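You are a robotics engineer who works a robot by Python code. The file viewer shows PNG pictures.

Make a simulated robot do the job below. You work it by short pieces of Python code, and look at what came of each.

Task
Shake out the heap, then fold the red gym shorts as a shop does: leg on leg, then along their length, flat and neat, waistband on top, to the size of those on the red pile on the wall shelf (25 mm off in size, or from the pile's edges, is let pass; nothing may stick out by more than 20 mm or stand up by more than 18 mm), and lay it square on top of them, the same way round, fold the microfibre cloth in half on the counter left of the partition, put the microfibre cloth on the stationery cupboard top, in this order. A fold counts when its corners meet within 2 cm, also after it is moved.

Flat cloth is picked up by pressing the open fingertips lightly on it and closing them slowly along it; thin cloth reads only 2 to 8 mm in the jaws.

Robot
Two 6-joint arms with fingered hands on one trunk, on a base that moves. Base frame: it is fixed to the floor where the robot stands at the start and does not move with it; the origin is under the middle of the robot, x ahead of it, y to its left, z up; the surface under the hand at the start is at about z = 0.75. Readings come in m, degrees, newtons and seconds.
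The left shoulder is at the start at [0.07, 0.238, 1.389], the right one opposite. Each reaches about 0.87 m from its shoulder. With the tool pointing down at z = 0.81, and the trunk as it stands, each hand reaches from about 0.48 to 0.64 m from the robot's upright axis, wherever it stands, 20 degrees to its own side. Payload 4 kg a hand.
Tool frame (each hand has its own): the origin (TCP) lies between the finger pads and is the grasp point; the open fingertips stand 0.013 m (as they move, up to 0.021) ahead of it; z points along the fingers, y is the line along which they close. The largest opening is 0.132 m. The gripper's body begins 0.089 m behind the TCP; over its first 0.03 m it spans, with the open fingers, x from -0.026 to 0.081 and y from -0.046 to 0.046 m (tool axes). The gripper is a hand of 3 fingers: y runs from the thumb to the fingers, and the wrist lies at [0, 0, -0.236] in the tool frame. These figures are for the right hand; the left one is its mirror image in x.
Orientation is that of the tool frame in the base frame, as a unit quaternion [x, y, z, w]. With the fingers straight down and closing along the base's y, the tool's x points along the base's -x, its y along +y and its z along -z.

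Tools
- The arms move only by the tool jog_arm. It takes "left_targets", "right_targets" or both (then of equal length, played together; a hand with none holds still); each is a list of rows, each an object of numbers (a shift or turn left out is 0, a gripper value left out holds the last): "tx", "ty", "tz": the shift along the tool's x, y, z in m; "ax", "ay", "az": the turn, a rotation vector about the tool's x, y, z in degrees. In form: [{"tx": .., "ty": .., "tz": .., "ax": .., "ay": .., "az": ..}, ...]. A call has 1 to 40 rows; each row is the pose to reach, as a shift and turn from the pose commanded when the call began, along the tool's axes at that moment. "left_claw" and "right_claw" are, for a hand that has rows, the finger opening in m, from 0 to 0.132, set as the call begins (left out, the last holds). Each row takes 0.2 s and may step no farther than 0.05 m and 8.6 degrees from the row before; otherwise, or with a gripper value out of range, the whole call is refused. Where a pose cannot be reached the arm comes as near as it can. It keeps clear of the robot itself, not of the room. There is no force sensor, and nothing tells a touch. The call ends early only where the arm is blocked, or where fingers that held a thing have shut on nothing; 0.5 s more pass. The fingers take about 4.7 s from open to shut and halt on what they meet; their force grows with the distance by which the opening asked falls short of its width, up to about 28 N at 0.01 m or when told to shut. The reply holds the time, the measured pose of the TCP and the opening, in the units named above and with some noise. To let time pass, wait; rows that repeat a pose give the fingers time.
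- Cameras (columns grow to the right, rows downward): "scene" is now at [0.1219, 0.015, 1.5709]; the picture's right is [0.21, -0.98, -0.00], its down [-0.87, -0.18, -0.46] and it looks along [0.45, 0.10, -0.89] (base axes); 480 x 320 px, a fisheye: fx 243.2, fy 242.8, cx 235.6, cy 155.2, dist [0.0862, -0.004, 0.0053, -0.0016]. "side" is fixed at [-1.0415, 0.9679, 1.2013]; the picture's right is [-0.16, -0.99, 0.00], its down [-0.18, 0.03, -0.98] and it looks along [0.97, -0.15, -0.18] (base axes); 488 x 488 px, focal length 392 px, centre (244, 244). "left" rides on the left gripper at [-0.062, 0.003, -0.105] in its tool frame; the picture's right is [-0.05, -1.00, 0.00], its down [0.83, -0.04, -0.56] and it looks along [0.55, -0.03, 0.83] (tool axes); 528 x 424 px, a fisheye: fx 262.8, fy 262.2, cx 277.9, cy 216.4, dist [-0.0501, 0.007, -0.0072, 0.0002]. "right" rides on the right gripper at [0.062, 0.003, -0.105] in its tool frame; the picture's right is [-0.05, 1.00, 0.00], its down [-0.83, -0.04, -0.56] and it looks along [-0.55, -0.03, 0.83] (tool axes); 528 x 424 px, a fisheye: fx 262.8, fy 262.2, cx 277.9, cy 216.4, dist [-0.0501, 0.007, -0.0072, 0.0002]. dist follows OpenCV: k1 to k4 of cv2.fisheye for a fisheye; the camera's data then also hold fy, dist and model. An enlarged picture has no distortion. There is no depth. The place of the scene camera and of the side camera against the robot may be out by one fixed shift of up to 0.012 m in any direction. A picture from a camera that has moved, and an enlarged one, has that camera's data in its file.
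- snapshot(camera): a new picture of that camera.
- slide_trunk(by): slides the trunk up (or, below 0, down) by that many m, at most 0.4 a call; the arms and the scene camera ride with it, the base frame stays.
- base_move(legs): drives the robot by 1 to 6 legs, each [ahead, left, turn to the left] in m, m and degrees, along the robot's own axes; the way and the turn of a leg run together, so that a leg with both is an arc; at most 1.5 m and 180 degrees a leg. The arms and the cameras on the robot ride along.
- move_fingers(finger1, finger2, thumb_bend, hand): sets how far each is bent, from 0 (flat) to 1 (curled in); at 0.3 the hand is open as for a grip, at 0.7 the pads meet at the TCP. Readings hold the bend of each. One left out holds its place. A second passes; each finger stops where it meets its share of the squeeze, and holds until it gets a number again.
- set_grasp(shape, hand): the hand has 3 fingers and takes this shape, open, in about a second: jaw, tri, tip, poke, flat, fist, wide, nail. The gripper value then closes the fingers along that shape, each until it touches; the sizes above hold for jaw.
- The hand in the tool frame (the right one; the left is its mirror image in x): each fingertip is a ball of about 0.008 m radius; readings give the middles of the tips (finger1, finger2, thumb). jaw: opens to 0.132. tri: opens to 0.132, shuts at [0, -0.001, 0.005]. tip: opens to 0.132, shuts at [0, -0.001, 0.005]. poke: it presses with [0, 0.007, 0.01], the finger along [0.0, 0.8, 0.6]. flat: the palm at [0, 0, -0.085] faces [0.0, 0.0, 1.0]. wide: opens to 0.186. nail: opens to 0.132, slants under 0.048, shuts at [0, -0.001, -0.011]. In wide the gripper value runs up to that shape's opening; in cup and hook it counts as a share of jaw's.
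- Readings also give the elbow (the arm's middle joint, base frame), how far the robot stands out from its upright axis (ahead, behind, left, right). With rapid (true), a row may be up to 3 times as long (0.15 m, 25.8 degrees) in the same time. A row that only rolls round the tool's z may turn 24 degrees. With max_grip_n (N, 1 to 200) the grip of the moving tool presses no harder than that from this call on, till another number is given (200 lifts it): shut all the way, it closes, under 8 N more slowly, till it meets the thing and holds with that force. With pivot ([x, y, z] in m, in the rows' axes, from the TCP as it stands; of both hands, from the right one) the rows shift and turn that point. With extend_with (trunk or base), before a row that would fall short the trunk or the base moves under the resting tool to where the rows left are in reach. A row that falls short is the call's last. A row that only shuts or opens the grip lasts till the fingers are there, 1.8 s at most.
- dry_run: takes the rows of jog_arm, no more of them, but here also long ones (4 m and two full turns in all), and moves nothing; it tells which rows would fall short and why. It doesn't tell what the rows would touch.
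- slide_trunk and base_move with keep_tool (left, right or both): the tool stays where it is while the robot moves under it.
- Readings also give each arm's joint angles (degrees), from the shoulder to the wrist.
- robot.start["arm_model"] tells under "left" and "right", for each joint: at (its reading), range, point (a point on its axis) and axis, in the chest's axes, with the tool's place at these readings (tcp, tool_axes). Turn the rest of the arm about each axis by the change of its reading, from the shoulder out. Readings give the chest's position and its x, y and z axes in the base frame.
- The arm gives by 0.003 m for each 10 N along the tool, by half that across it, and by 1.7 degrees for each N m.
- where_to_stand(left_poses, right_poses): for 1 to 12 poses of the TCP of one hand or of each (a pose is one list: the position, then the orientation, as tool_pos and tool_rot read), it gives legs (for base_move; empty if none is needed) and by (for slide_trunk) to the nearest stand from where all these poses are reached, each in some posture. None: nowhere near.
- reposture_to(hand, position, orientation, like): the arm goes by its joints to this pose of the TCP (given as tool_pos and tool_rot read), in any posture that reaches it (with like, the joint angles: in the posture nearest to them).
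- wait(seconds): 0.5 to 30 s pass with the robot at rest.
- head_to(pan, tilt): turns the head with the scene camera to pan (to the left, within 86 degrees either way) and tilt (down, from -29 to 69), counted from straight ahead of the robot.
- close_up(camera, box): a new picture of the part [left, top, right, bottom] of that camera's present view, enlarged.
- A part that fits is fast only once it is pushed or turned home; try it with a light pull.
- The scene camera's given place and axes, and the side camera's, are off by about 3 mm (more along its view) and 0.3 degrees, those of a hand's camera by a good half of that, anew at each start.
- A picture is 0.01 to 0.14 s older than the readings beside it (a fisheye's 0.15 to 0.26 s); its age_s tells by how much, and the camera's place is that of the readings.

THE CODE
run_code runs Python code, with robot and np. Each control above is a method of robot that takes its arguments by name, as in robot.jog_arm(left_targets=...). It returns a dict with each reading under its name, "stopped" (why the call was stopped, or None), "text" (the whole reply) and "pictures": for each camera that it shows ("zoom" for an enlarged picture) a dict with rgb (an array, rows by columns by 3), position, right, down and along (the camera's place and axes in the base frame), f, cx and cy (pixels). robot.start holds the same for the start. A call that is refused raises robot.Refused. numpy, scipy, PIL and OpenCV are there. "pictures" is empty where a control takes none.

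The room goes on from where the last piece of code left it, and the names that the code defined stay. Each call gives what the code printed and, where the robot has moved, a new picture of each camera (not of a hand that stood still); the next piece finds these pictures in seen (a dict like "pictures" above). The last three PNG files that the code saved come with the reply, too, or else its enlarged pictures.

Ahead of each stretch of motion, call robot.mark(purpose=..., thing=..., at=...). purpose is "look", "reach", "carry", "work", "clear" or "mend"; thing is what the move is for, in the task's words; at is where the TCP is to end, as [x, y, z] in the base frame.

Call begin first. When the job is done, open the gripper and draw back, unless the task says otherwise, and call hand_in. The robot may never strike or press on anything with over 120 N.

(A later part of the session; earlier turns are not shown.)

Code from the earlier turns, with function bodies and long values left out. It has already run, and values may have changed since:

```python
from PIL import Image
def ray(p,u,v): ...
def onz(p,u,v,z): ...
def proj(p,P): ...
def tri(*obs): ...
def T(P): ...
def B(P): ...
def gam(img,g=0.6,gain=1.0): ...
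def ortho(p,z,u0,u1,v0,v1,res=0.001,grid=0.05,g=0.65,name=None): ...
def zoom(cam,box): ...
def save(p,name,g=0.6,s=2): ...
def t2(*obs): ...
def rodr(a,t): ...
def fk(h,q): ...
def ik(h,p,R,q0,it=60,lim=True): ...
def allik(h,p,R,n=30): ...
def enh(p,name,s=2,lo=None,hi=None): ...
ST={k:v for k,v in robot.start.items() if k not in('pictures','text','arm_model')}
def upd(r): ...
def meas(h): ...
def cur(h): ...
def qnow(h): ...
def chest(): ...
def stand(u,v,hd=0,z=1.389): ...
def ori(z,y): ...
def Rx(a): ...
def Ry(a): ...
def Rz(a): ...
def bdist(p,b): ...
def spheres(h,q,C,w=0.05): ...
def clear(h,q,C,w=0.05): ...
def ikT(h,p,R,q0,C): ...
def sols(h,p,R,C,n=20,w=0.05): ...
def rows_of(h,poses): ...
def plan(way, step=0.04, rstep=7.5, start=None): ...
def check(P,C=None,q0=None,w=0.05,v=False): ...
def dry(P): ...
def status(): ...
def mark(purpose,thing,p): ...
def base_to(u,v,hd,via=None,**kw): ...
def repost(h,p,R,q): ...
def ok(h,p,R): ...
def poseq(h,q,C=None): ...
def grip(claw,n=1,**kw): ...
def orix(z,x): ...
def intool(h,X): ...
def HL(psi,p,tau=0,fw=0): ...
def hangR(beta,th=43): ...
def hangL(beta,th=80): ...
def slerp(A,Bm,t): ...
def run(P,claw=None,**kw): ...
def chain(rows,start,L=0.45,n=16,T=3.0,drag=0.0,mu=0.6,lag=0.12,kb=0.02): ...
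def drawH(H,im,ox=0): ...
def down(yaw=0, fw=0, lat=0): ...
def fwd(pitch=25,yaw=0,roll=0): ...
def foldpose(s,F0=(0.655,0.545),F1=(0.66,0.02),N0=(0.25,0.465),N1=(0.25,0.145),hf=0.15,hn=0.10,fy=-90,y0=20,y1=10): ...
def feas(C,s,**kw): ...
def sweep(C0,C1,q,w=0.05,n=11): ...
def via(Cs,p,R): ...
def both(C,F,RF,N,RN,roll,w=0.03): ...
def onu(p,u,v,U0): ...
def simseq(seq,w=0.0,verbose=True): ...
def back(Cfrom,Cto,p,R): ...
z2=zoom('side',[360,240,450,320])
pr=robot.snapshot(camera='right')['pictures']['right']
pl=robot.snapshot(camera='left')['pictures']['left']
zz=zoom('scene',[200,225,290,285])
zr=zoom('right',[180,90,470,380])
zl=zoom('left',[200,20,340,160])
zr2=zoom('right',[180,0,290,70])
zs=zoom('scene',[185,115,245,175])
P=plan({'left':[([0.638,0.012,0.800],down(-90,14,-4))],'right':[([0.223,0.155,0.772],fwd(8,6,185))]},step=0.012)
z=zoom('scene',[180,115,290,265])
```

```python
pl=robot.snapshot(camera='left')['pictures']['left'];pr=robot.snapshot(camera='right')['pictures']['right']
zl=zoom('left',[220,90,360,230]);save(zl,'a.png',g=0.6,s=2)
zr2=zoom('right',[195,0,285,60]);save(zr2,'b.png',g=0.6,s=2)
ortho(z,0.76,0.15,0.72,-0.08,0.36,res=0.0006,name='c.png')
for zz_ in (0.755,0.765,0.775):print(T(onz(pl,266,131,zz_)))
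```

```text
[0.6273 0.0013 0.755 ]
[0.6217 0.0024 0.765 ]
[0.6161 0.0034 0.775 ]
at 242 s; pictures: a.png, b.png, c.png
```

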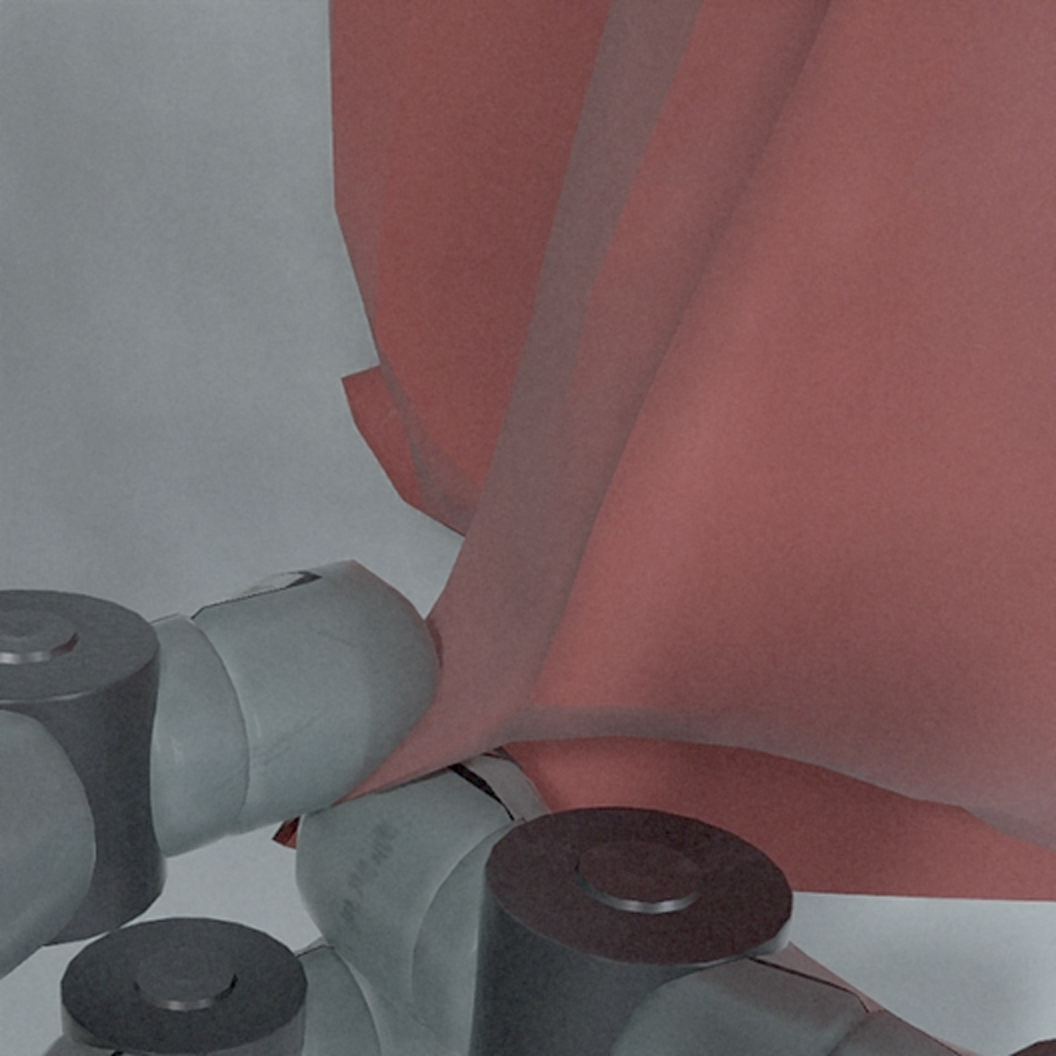

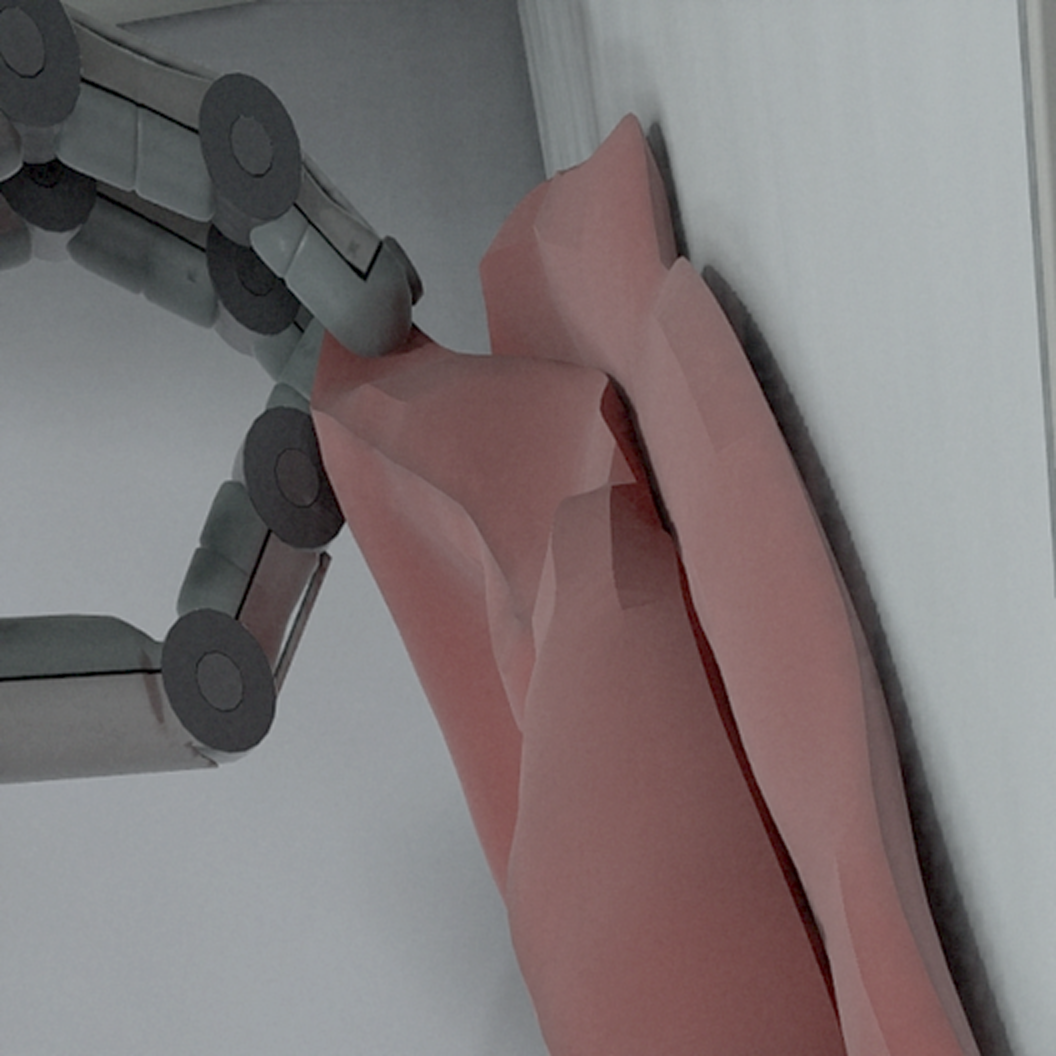

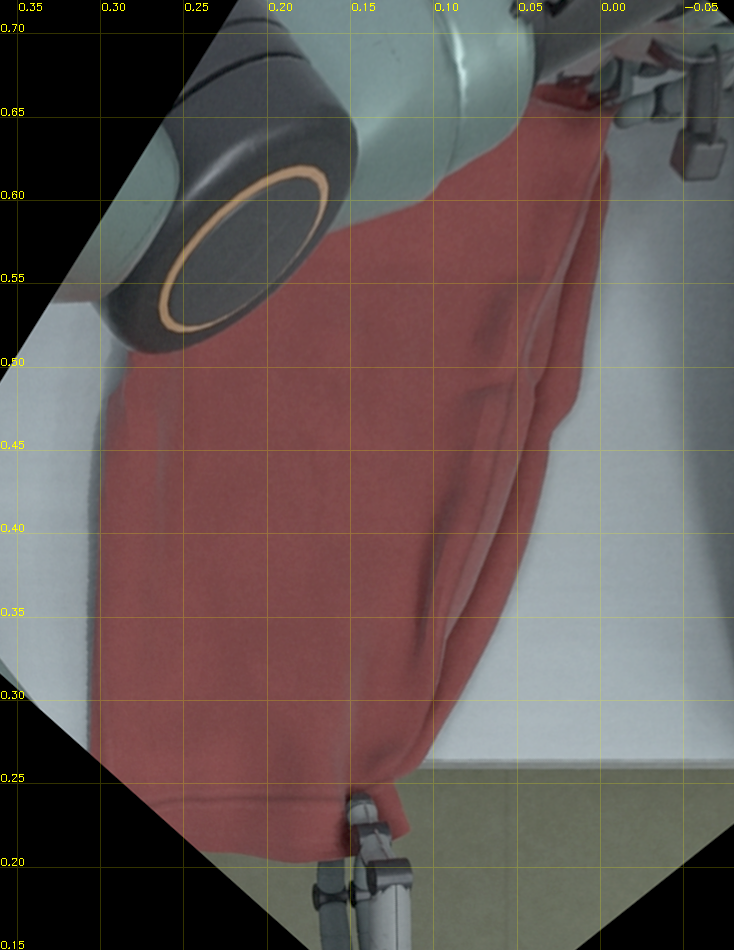

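```python
P=plan({'left':[([0.632,0.009,0.796],down(-90,14,-4))],'right':[([0.215,0.153,0.762],fwd(4,6,185))]},step=0.012)
check(P,w=0.0)
mark('work','red gym shorts: leg on leg',[0.632,0.009,0.796])
r=run(P)
mark('clear','red gym shorts',[0.625,0.03,0.85])
r=grip({'left':0.026,'right':0.04})
status()
P=plan({'left':[([0.628,0.009,0.822],down(-90,14,-4)),([0.61,0.06,0.85],down(-90,14,-4))],'right':[([0.18,0.150,0.762],fwd(4,6,185)),([0.15,0.145,0.775],fwd(10,6,170))]},step=0.025)
check(P,w=0.04)
r=run(P)
status()
z=zoom('scene',[170,115,290,275]);save(z,'a.png',g=0.6,s=2)
save(robot.snapshot(camera='left')['pictures']['left'],'b.png')
save(robot.snapshot(camera='right')['pictures']['right'],'c.png')
```

```text
left rows 2 ikerr 0.0000 maxdq 3 clear (0.047, 'part', 'finger', 1) qend [ 42.  -8.  37. -17. -69. -28.]
right rows 2 ikerr 0.0000 maxdq 5 clear (0.126, 'counter', 'cam', 0) qend [-26.   2.  71. 113. -65.  47.]
arm-arm 0.327
left p [0.6329 0.0097 0.7964] z [ 0.24 -0.07 -0.97] y [ 0.01 -1.    0.07] w 0.0262 q [ 41.1  -8.6  39.7 -17.  -70.6 -28.4] ('err', array([0.0009, 0.0007, 0.0004]))
right p [0.214  0.1537 0.7625] z [ 0.99  0.1  -0.07] y [-0.08  0.09 -0.99] w 0.0399 q [-26.7   1.8  71.7 112.9 -65.2  46.8] ('err', array([-0.001 ,  0.0007,  0.0005]))
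chest [0.082 0.406 1.324] hd -51.7 t 244.1
left rows 5 ikerr 0.0119 maxdq 10 clear (0.04, 'part', 'finger', 0) qend [ 27.  -8.  73. -18. -88. -36.]
right rows 5 ikerr 0.0000 maxdq 4 clear (0.146, 'counter', 'cam', 0) qend [-35.  10.  83. 115. -61.  37.]
arm-arm 0.321
left p [0.61   0.0612 0.8507] z [ 0.24 -0.07 -0.97] y [ 0.   -1.    0.07] w 0.0258 q [ 26.1  -9.6  73.9 -17.9 -88.8 -35.7] ('err', array([0.    , 0.0012, 0.0007]))
right p [0.1503 0.1465 0.7755] z [ 0.98  0.1  -0.17] y [-0.15 -0.19 -0.97] w 0.0399 q [-35.9   9.9  83.5 115.  -60.7  36.5] ('err', array([0.0003, 0.0015, 0.0005]))
chest [0.081 0.407 1.324] hd -51.7 t 246.2
at 247 s; pictures: scene, right, left, side, a.png, b.png, c.png
```

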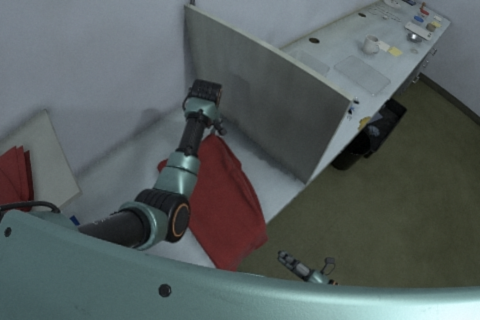

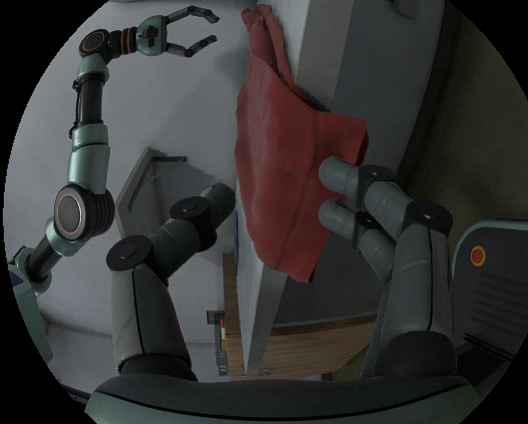

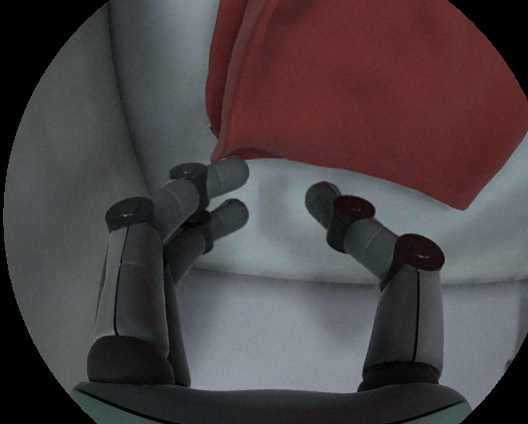

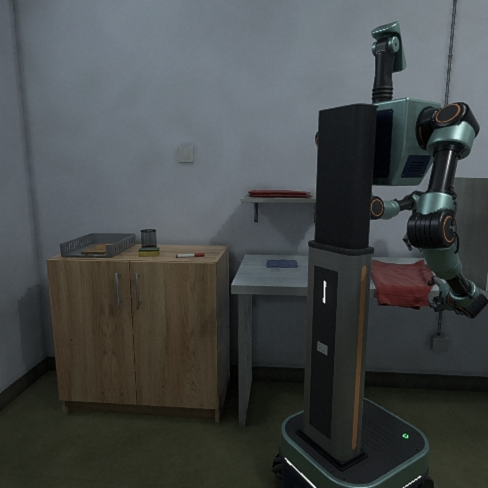

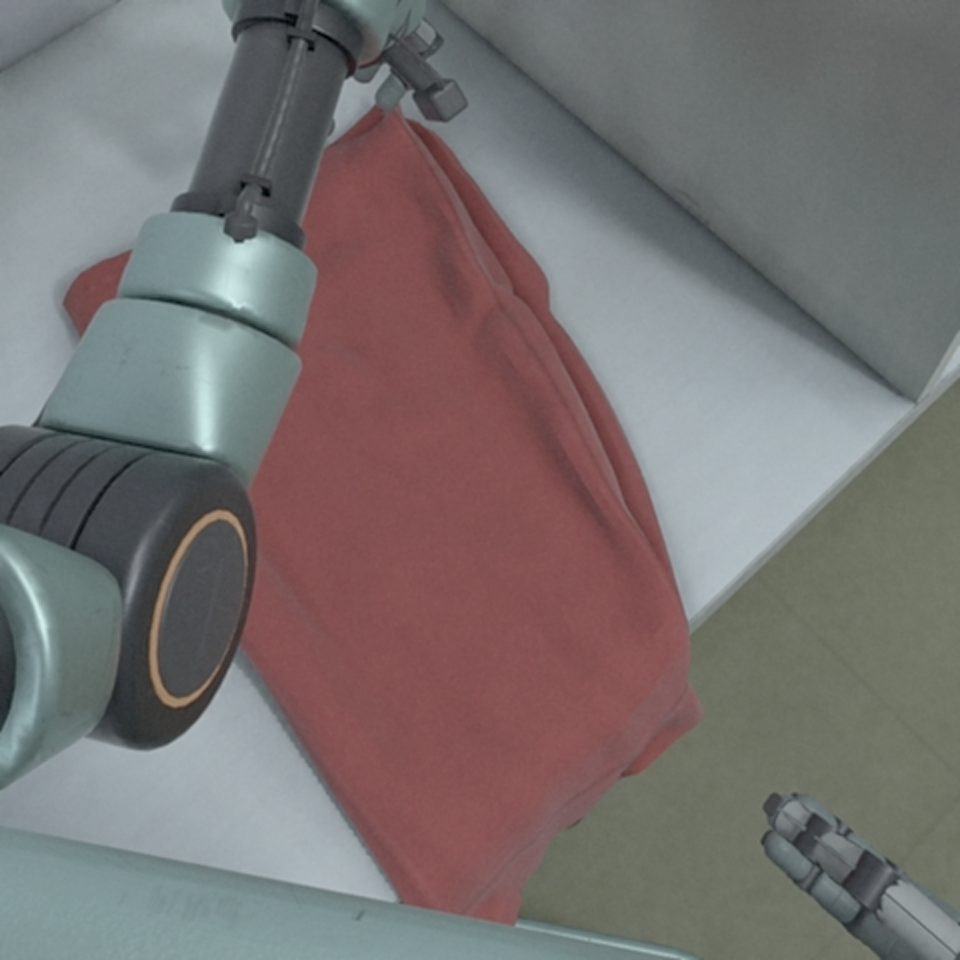

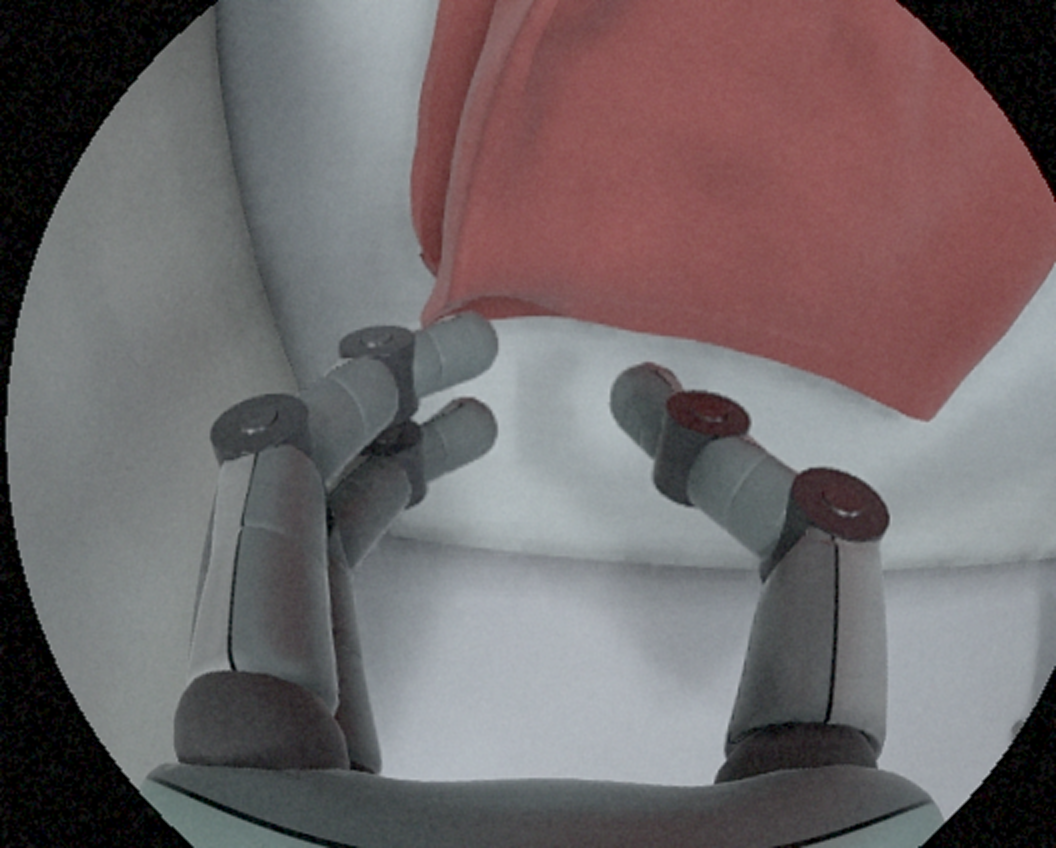

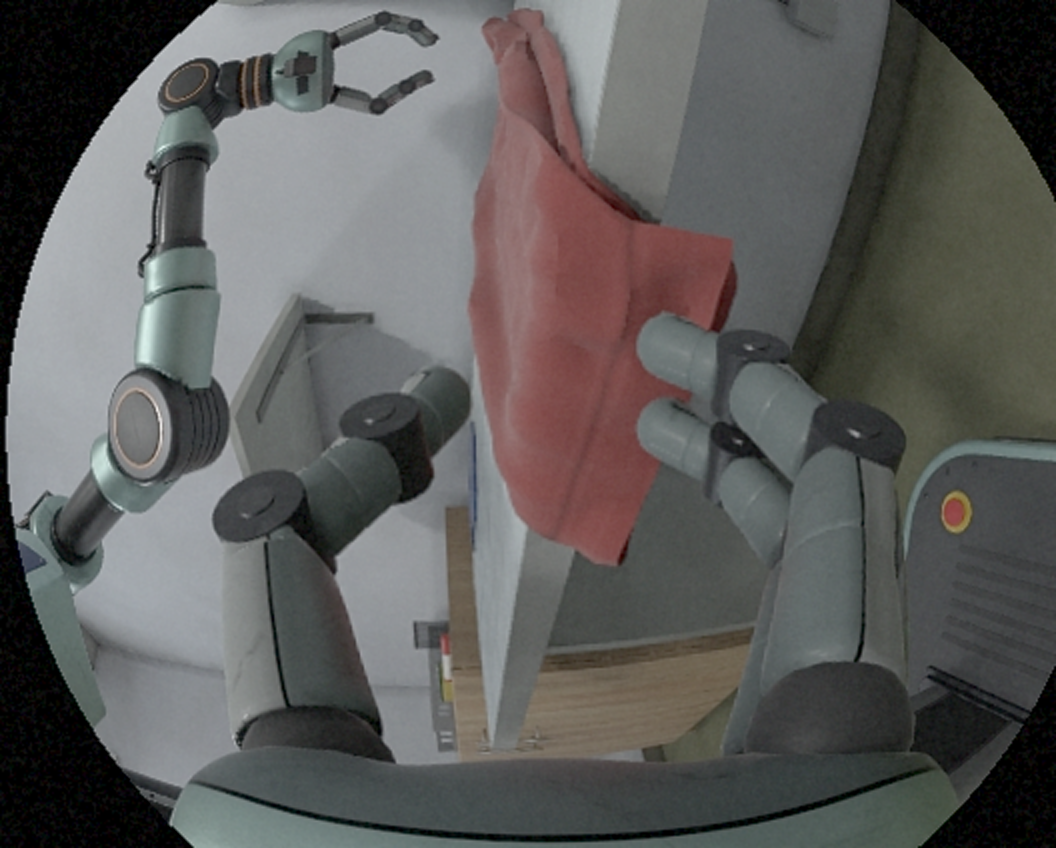

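```python
pl=robot.snapshot(camera='left')['pictures']['left'];pr=robot.snapshot(camera='right')['pictures']['right']
zr2=zoom('right',[215,0,325,110]);save(zr2,'a.png',g=0.6,s=2)
zl=zoom('left',[170,0,350,180]);save(zl,'b.png',g=0.6,s=2)
A=ortho(pl,0.765,0.45,0.75,-0.06,0.36,res=0.0006);Bm=ortho(z,0.765,0.18,0.75,-0.06,0.36,res=0.0006)
Image.fromarray(np.vstack([A,Bm])).save('c.png');print(T(pl['position']),T(pr['position']))
```

```text
[0.5251 0.063  0.9376] [0.0546 0.0749 0.8016]
at 247 s; pictures: a.png, b.png, c.png
```

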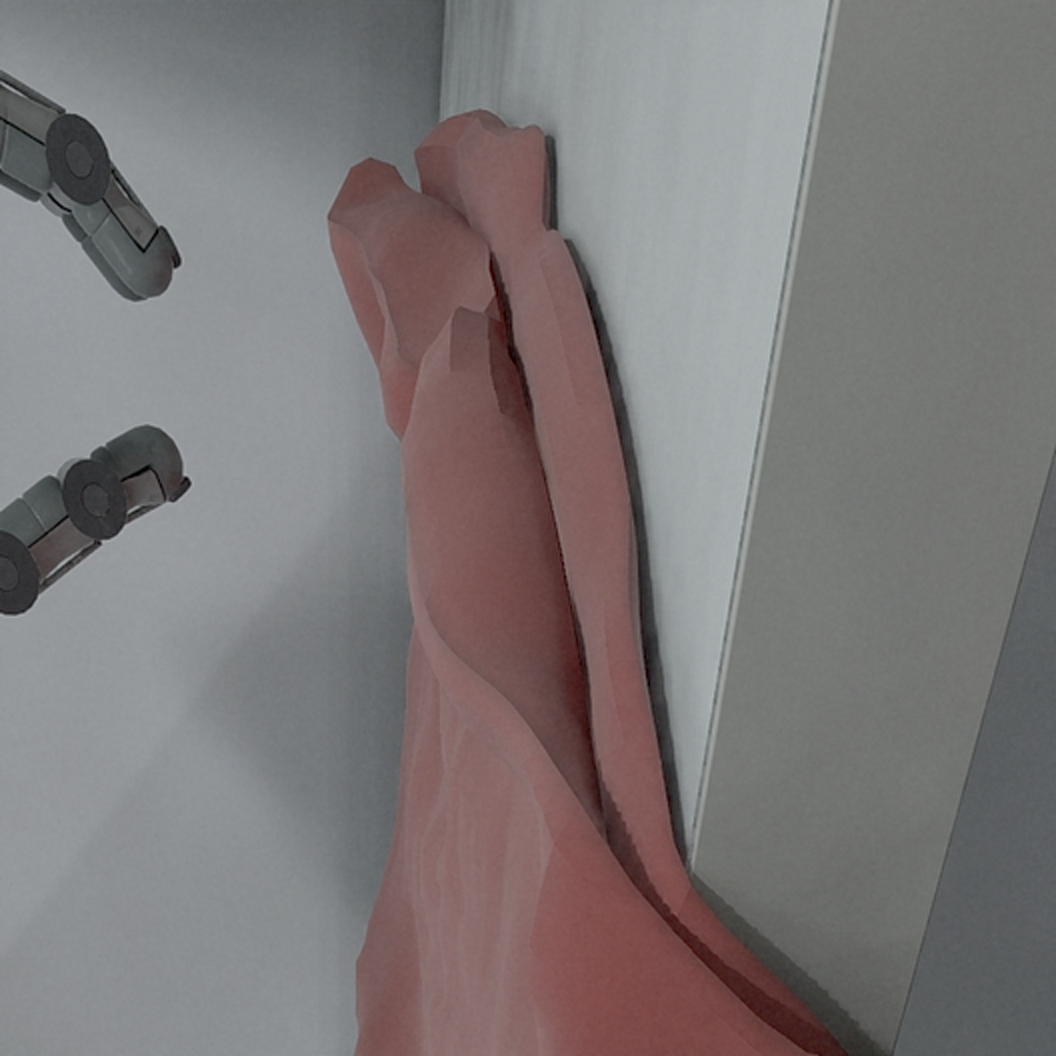

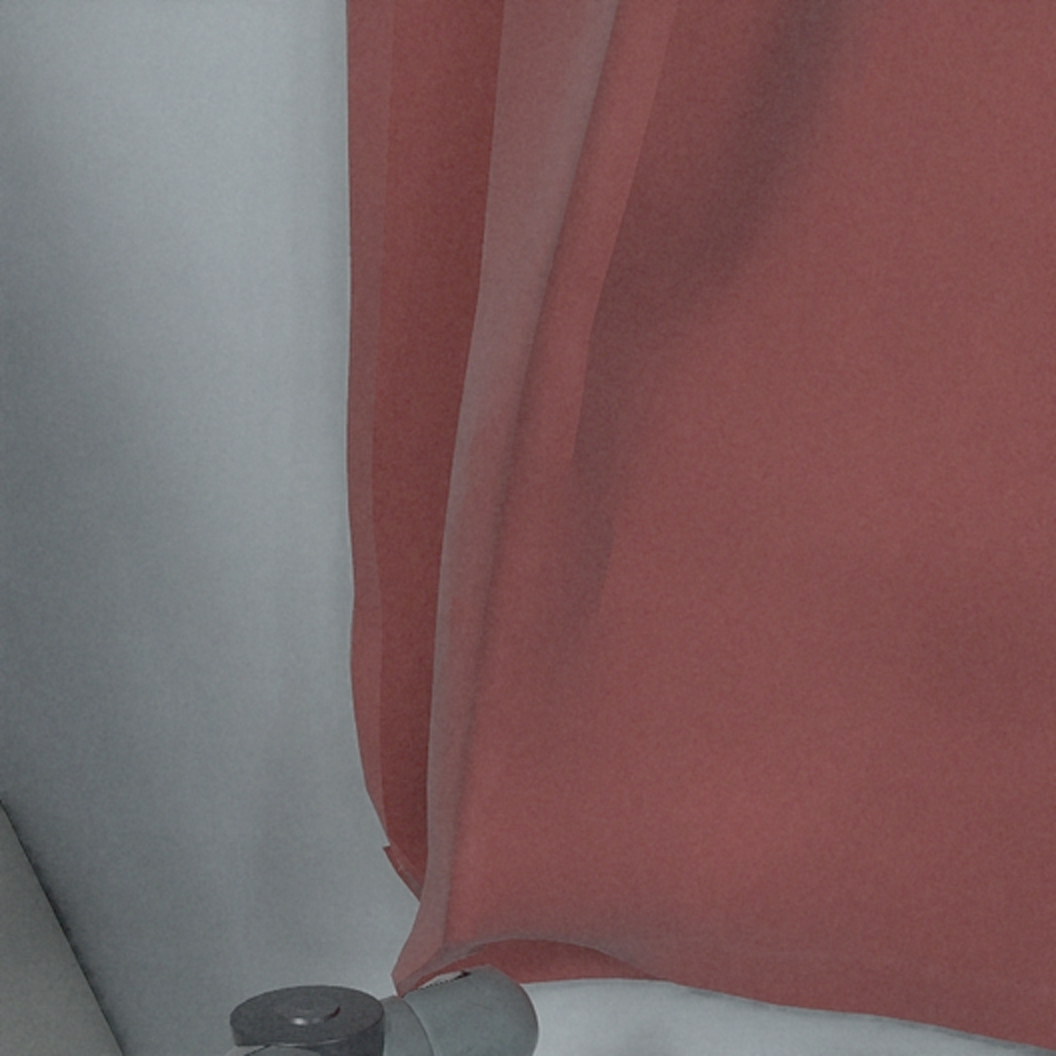

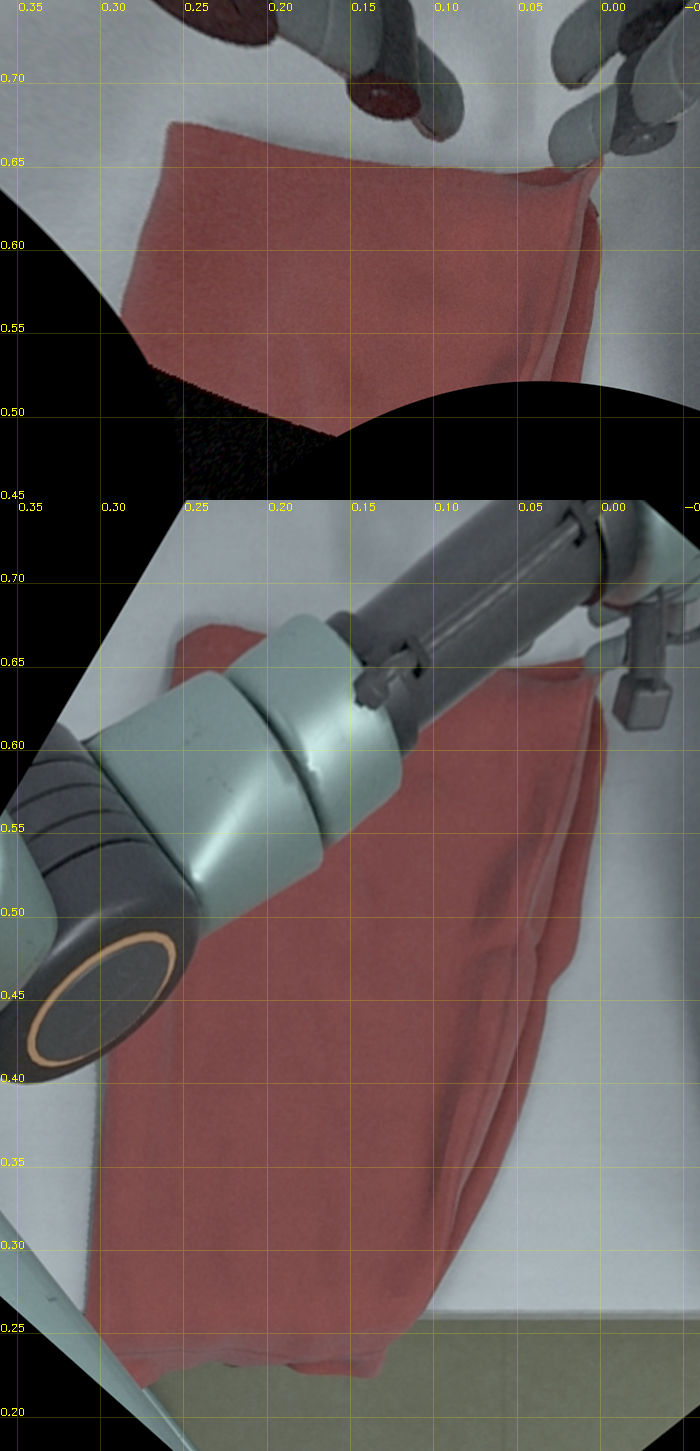

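```python
print([k for k in ST]);print({k:ST[k] for k in ST if 'tip' in k})
def RP(yaw,lean): return Rz(yaw)@Rx(-lean)@down(0)
for lean in (30,38,45):
    for p,yw in (([0.40,0.10,0.79],-20),([0.40,0.065,0.766],-20),([0.555,0.055,0.80],-14),([0.555,0.02,0.766],-14)):
        q,e=ikT('left',np.array(p),RP(yw,lean),qnow('left'),chest());print(lean,p,np.round(q),round(e,4),clear('left',q,chest(),0.1))
```

```text
['stopped', 'time', 'left_tool_pos', 'left_tool_rot', 'left_width', 'left_shape', 'left_bend', 'left_fingertips', 'left_joint angles', 'left_elbow', 'right_tool_pos', 'right_tool_rot', 'right_width', 'right_shape', 'right_bend', 'right_fingertips', 'right_joint angles', 'right_elbow', 'trunk travel left (down, up)', 'robot x, y, heading', 'stands out', 'chest position', 'chest axes', 'head pan, tilt', "right joints allow a turn about the tool's z of", "left joints allow a turn about the tool's z of"]
{'left_fingertips': [[-0.0119, 0.0207, 0.0045], [0.0121, 0.0207, 0.0048], [0.001, -0.0216, 0.0035]], 'right_fingertips': [[0.0121, 0.0277, 0.0058], [-0.0123, 0.0283, 0.005], [0.0003, -0.029, 0.004]]}
30 [0.4, 0.1, 0.79] [ -7.  -8. 100.  12. -78.  27.] 0.0653 (0.096, 'counter', 'palm')
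30 [0.4, 0.065, 0.766] [ -1.  -8.  89.  10. -73.  27.] 0.0845 (0.07, 'counter', 'palm')
30 [0.555, 0.055, 0.8] [ 15.   1.  77.  26. -74.  34.] 0.0 (0.087, 'shelf', 'upper')
30 [0.555, 0.02, 0.766] [ 22.  -1.  61.  24. -66.  31.] 0.0 (0.079, 'part', 'tip')
38 [0.4, 0.1, 0.79] [ -9.  -8.  99.  24. -72.  24.] 0.0175 (0.094, 'counter', 'palm')
38 [0.4, 0.065, 0.766] [ -4.  -8.  89.  23. -67.  23.] 0.0399 (0.066, 'counter', 'palm')
38 [0.555, 0.055, 0.8] [ 13.   4.  77.  36. -68.  30.] 0.0 (0.081, 'shelf', 'fore')
38 [0.555, 0.02, 0.766] [ 19.   1.  61.  35. -61.  25.] 0.0 (0.073, 'counter', 'palm')
45 [0.4, 0.1, 0.79] [-11.  -7.  97.  35. -66.  20.] 0.0 (0.088, 'counter', 'palm')
45 [0.4, 0.065, 0.766] [ -5.  -8.  87.  34. -62.  18.] 0.0045 (0.063, 'counter', 'palm')
45 [0.555, 0.055, 0.8] [ 11.   7.  76.  47. -63.  25.] 0.0 (0.073, 'shelf', 'fore')
45 [0.555, 0.02, 0.766] [ 18.   3.  60.  46. -56.  18.] 0.0 (0.064, 'counter', 'palm')
at 247 s; pictures: none, as the robot has not moved
```

```python
def pat(mid,yaw,lean,w=0.10):
    tl=np.degrees(np.arctan(0.012*np.sin(np.radians(lean))/(w+0.017)))
    R=Rz(yaw)@Ry(-tl)@Rx(-lean)@down(0)
    return np.array(mid,float)-R@np.array([0.006,0,0.0045]),R
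p,R=pat([0.42,0.10,0.785],-18,47);print(p+R@[0,-0.059,0.004],p+R@[0.012,0.058,0.005],p+R@[-0.012,0.058,0.005])
P1=plan({'left':[pat([0.46,0.105,0.835],-25,42),pat([0.423,0.103,0.80],-18,47),pat([0.422,0.098,0.778],-18,47)]},step=[0.04,0.025,0.015])
q=check(P1,w=0.1)
P2=plan({'left':[pat([0.414,0.072,0.772],-18,48),pat([0.411,0.062,0.764],-18,48)]},step=0.008,start={'left':P1['left'][-1]})
check(P2,q0=q,w=0.1)
dry({'left':P1['left']+P2['left']})
```

```text
[0.3626 0.1147 0.7853] [0.4765 0.0856 0.7846] [0.4702 0.0704 0.8021]
left rows 16 ikerr 0.0000 maxdq 6 clear (0.079, 'part', 'finger', 0) qend [-11.  -5.  96.  38. -60.  18.]
left rows 6 ikerr 0.0005 maxdq 2 clear (0.064, 'counter', 'palm', 5) qend [ -7.  -8.  88.  36. -56.  15.]
every row is in reach
left fingertips at the last pose, as now bent (base frame): [[0.424, -0.063, 0.779], [0.434, -0.05, 0.761], [0.393, -0.033, 0.768]]
at 247 s; pictures: scene, side
```

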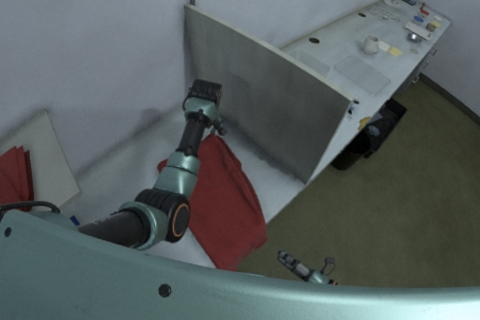

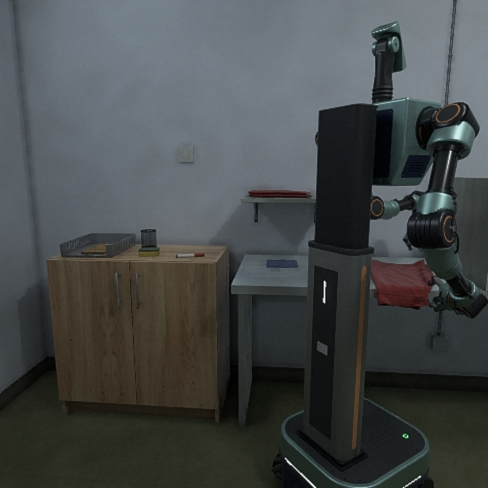

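```python
mark('work','red gym shorts: smooth the side edge flat',P1['left'][-1][0])
r=run(P1,claw={'left':0.10})
status();print(ST['left_fingertips'])
def tips(h):
    p,R=meas(h);return np.array([p+R@np.array(t) for t in ST[h+'_fingertips']])
print(np.round(tips('left'),4))
zr2=zoom('right',[205,0,335,130]);save(zr2,'a.png',g=0.6,s=2)
save(robot.snapshot(camera='left')['pictures']['left'],'b.png')
```

```text
left p [0.4211 0.0989 0.7864] z [-0.18 -0.71 -0.68] y [ 0.95 -0.31  0.08] w 0.0984 q [-11.4  -4.4  96.5  38.3 -60.   17.4] ('err', array([-0.0001,  0.0015,  0.001 ]))
right p [0.1498 0.1464 0.7751] z [ 0.98  0.1  -0.17] y [-0.15 -0.19 -0.97] w 0.0399 q [-35.7  10.   83.3 115.  -60.8  36.5] ('err', array([-0.0002,  0.0014,  0.0001]))
chest [0.081 0.407 1.324] hd -51.7 t 250.6
[[-0.0119, 0.0578, 0.0048], [0.0124, 0.058, 0.0051], [-0.0001, -0.0587, 0.0045]]
[[0.4719 0.07   0.7962]
 [0.4784 0.085  0.7783]
 [0.3647 0.114  0.779 ]]
at 251 s; pictures: scene, left, side, a.png, b.png
```

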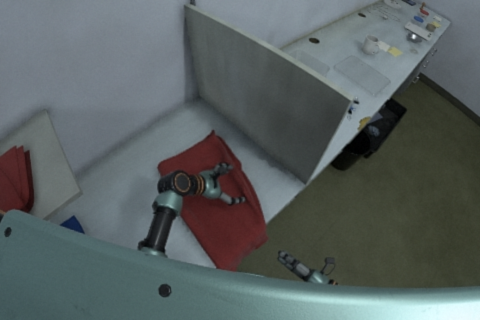

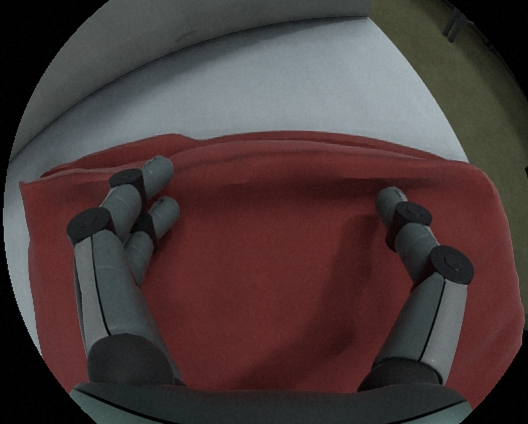

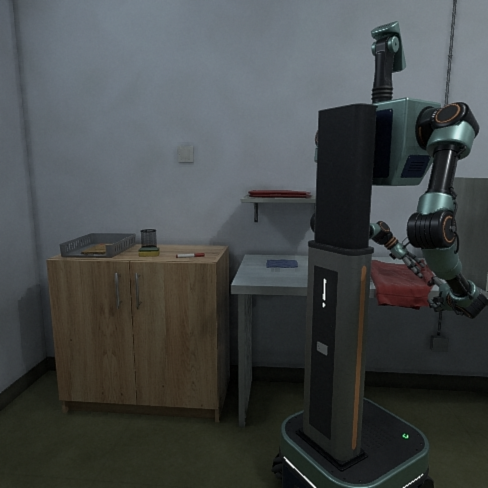

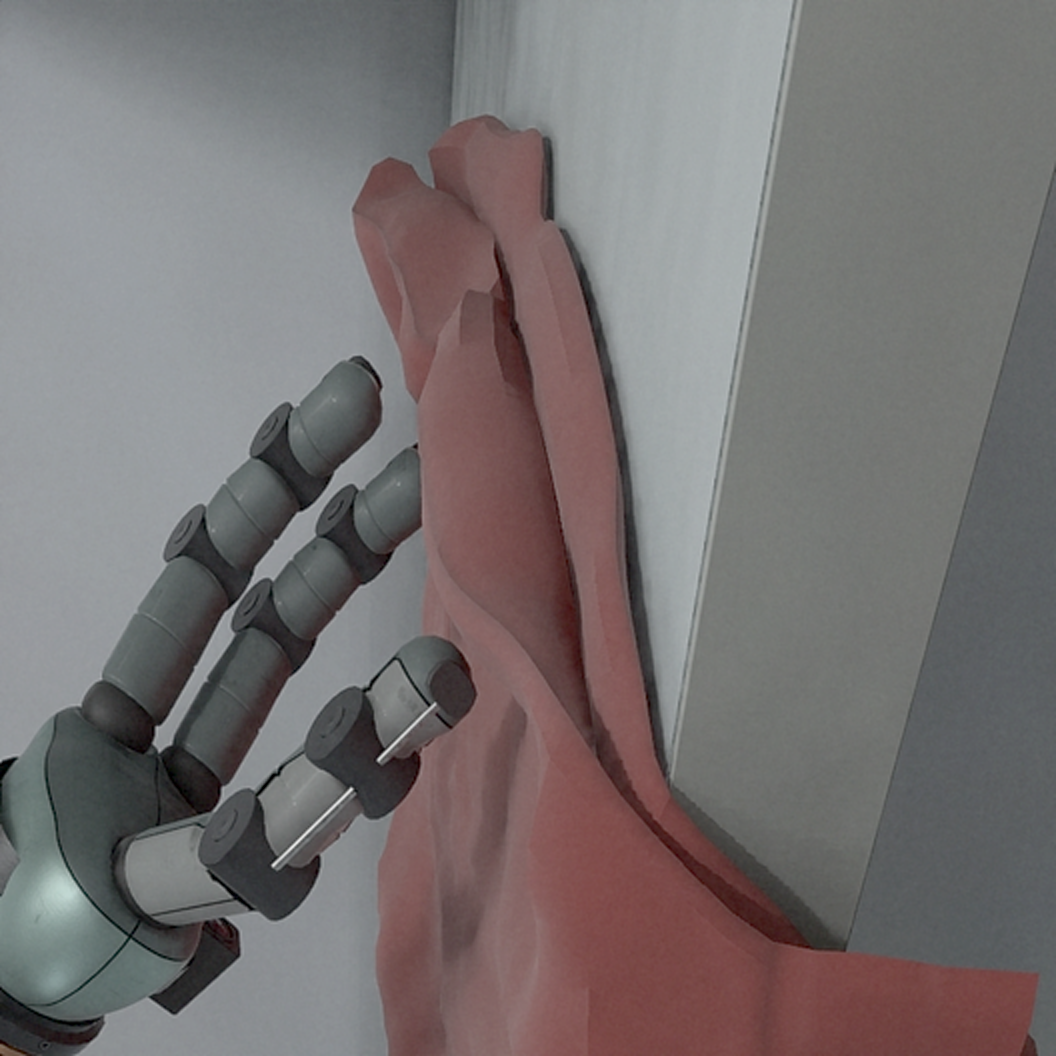

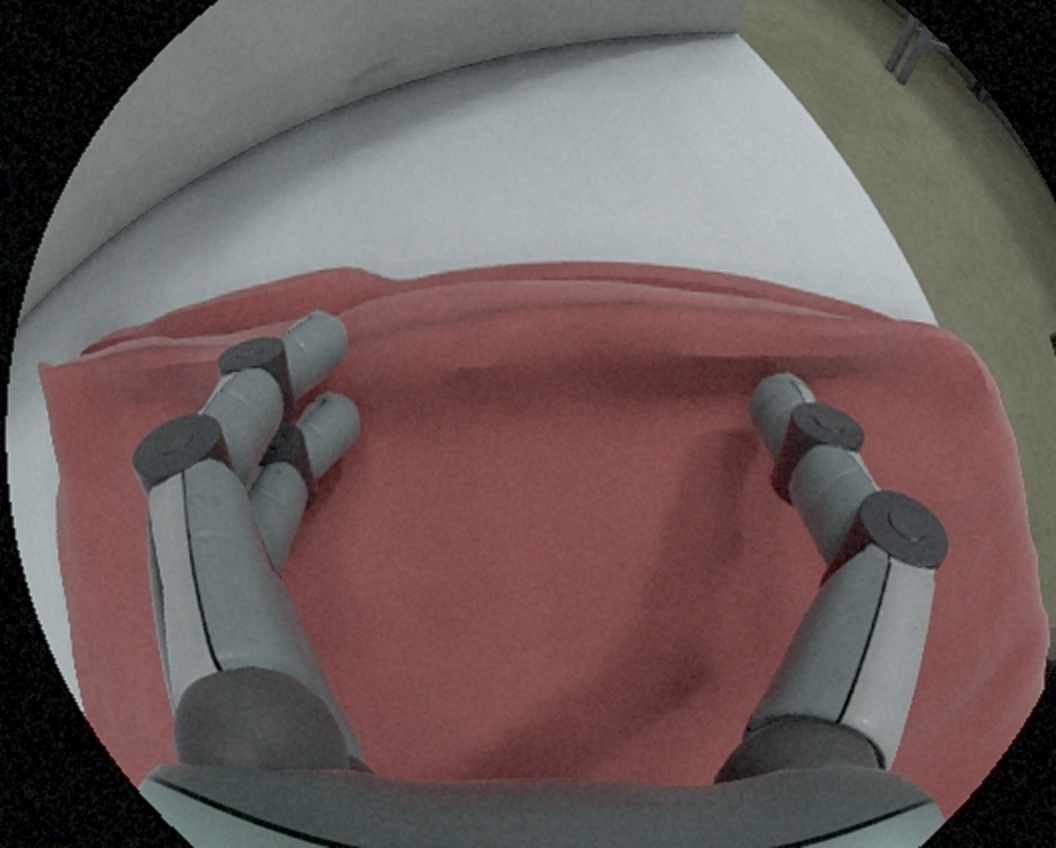

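```python
P2=plan({'left':[pat([0.420,0.092,0.771],-18,47),pat([0.414,0.074,0.769],-18,48),pat([0.411,0.063,0.763],-18,48)]},step=0.009)
r=run(P2)
status();print(np.round(tips('left'),4))
zr2=zoom('right',[205,0,335,130]);save(zr2,'a.png',g=0.6,s=2)
save(robot.snapshot(camera='left')['pictures']['left'],'b.png')
z=zoom('scene',[150,115,290,275]);ortho(z,0.762,0.18,0.75,-0.06,0.36,res=0.0006,name='c.png')
```

```text
left p [0.4105 0.0641 0.7713] z [-0.18 -0.72 -0.67] y [ 0.95 -0.31  0.08] w 0.0992 q [ -7.3  -8.3  88.7  36.6 -56.6  14.6] ('err', array([0.0002, 0.0015, 0.0009]))
right p [0.1497 0.1465 0.7751] z [ 0.98  0.1  -0.17] y [-0.15 -0.19 -0.97] w 0.0399 q [-35.7  10.   83.3 115.  -60.8  36.5] ('err', array([-0.0003,  0.0015,  0.0001]))
chest [0.081 0.408 1.324] hd -51.7 t 253.0
[[0.4613 0.0353 0.7813]
 [0.4678 0.05   0.7631]
 [0.354  0.079  0.764 ]]
at 253 s; pictures: scene, left, side, a.png, b.png, c.png
```

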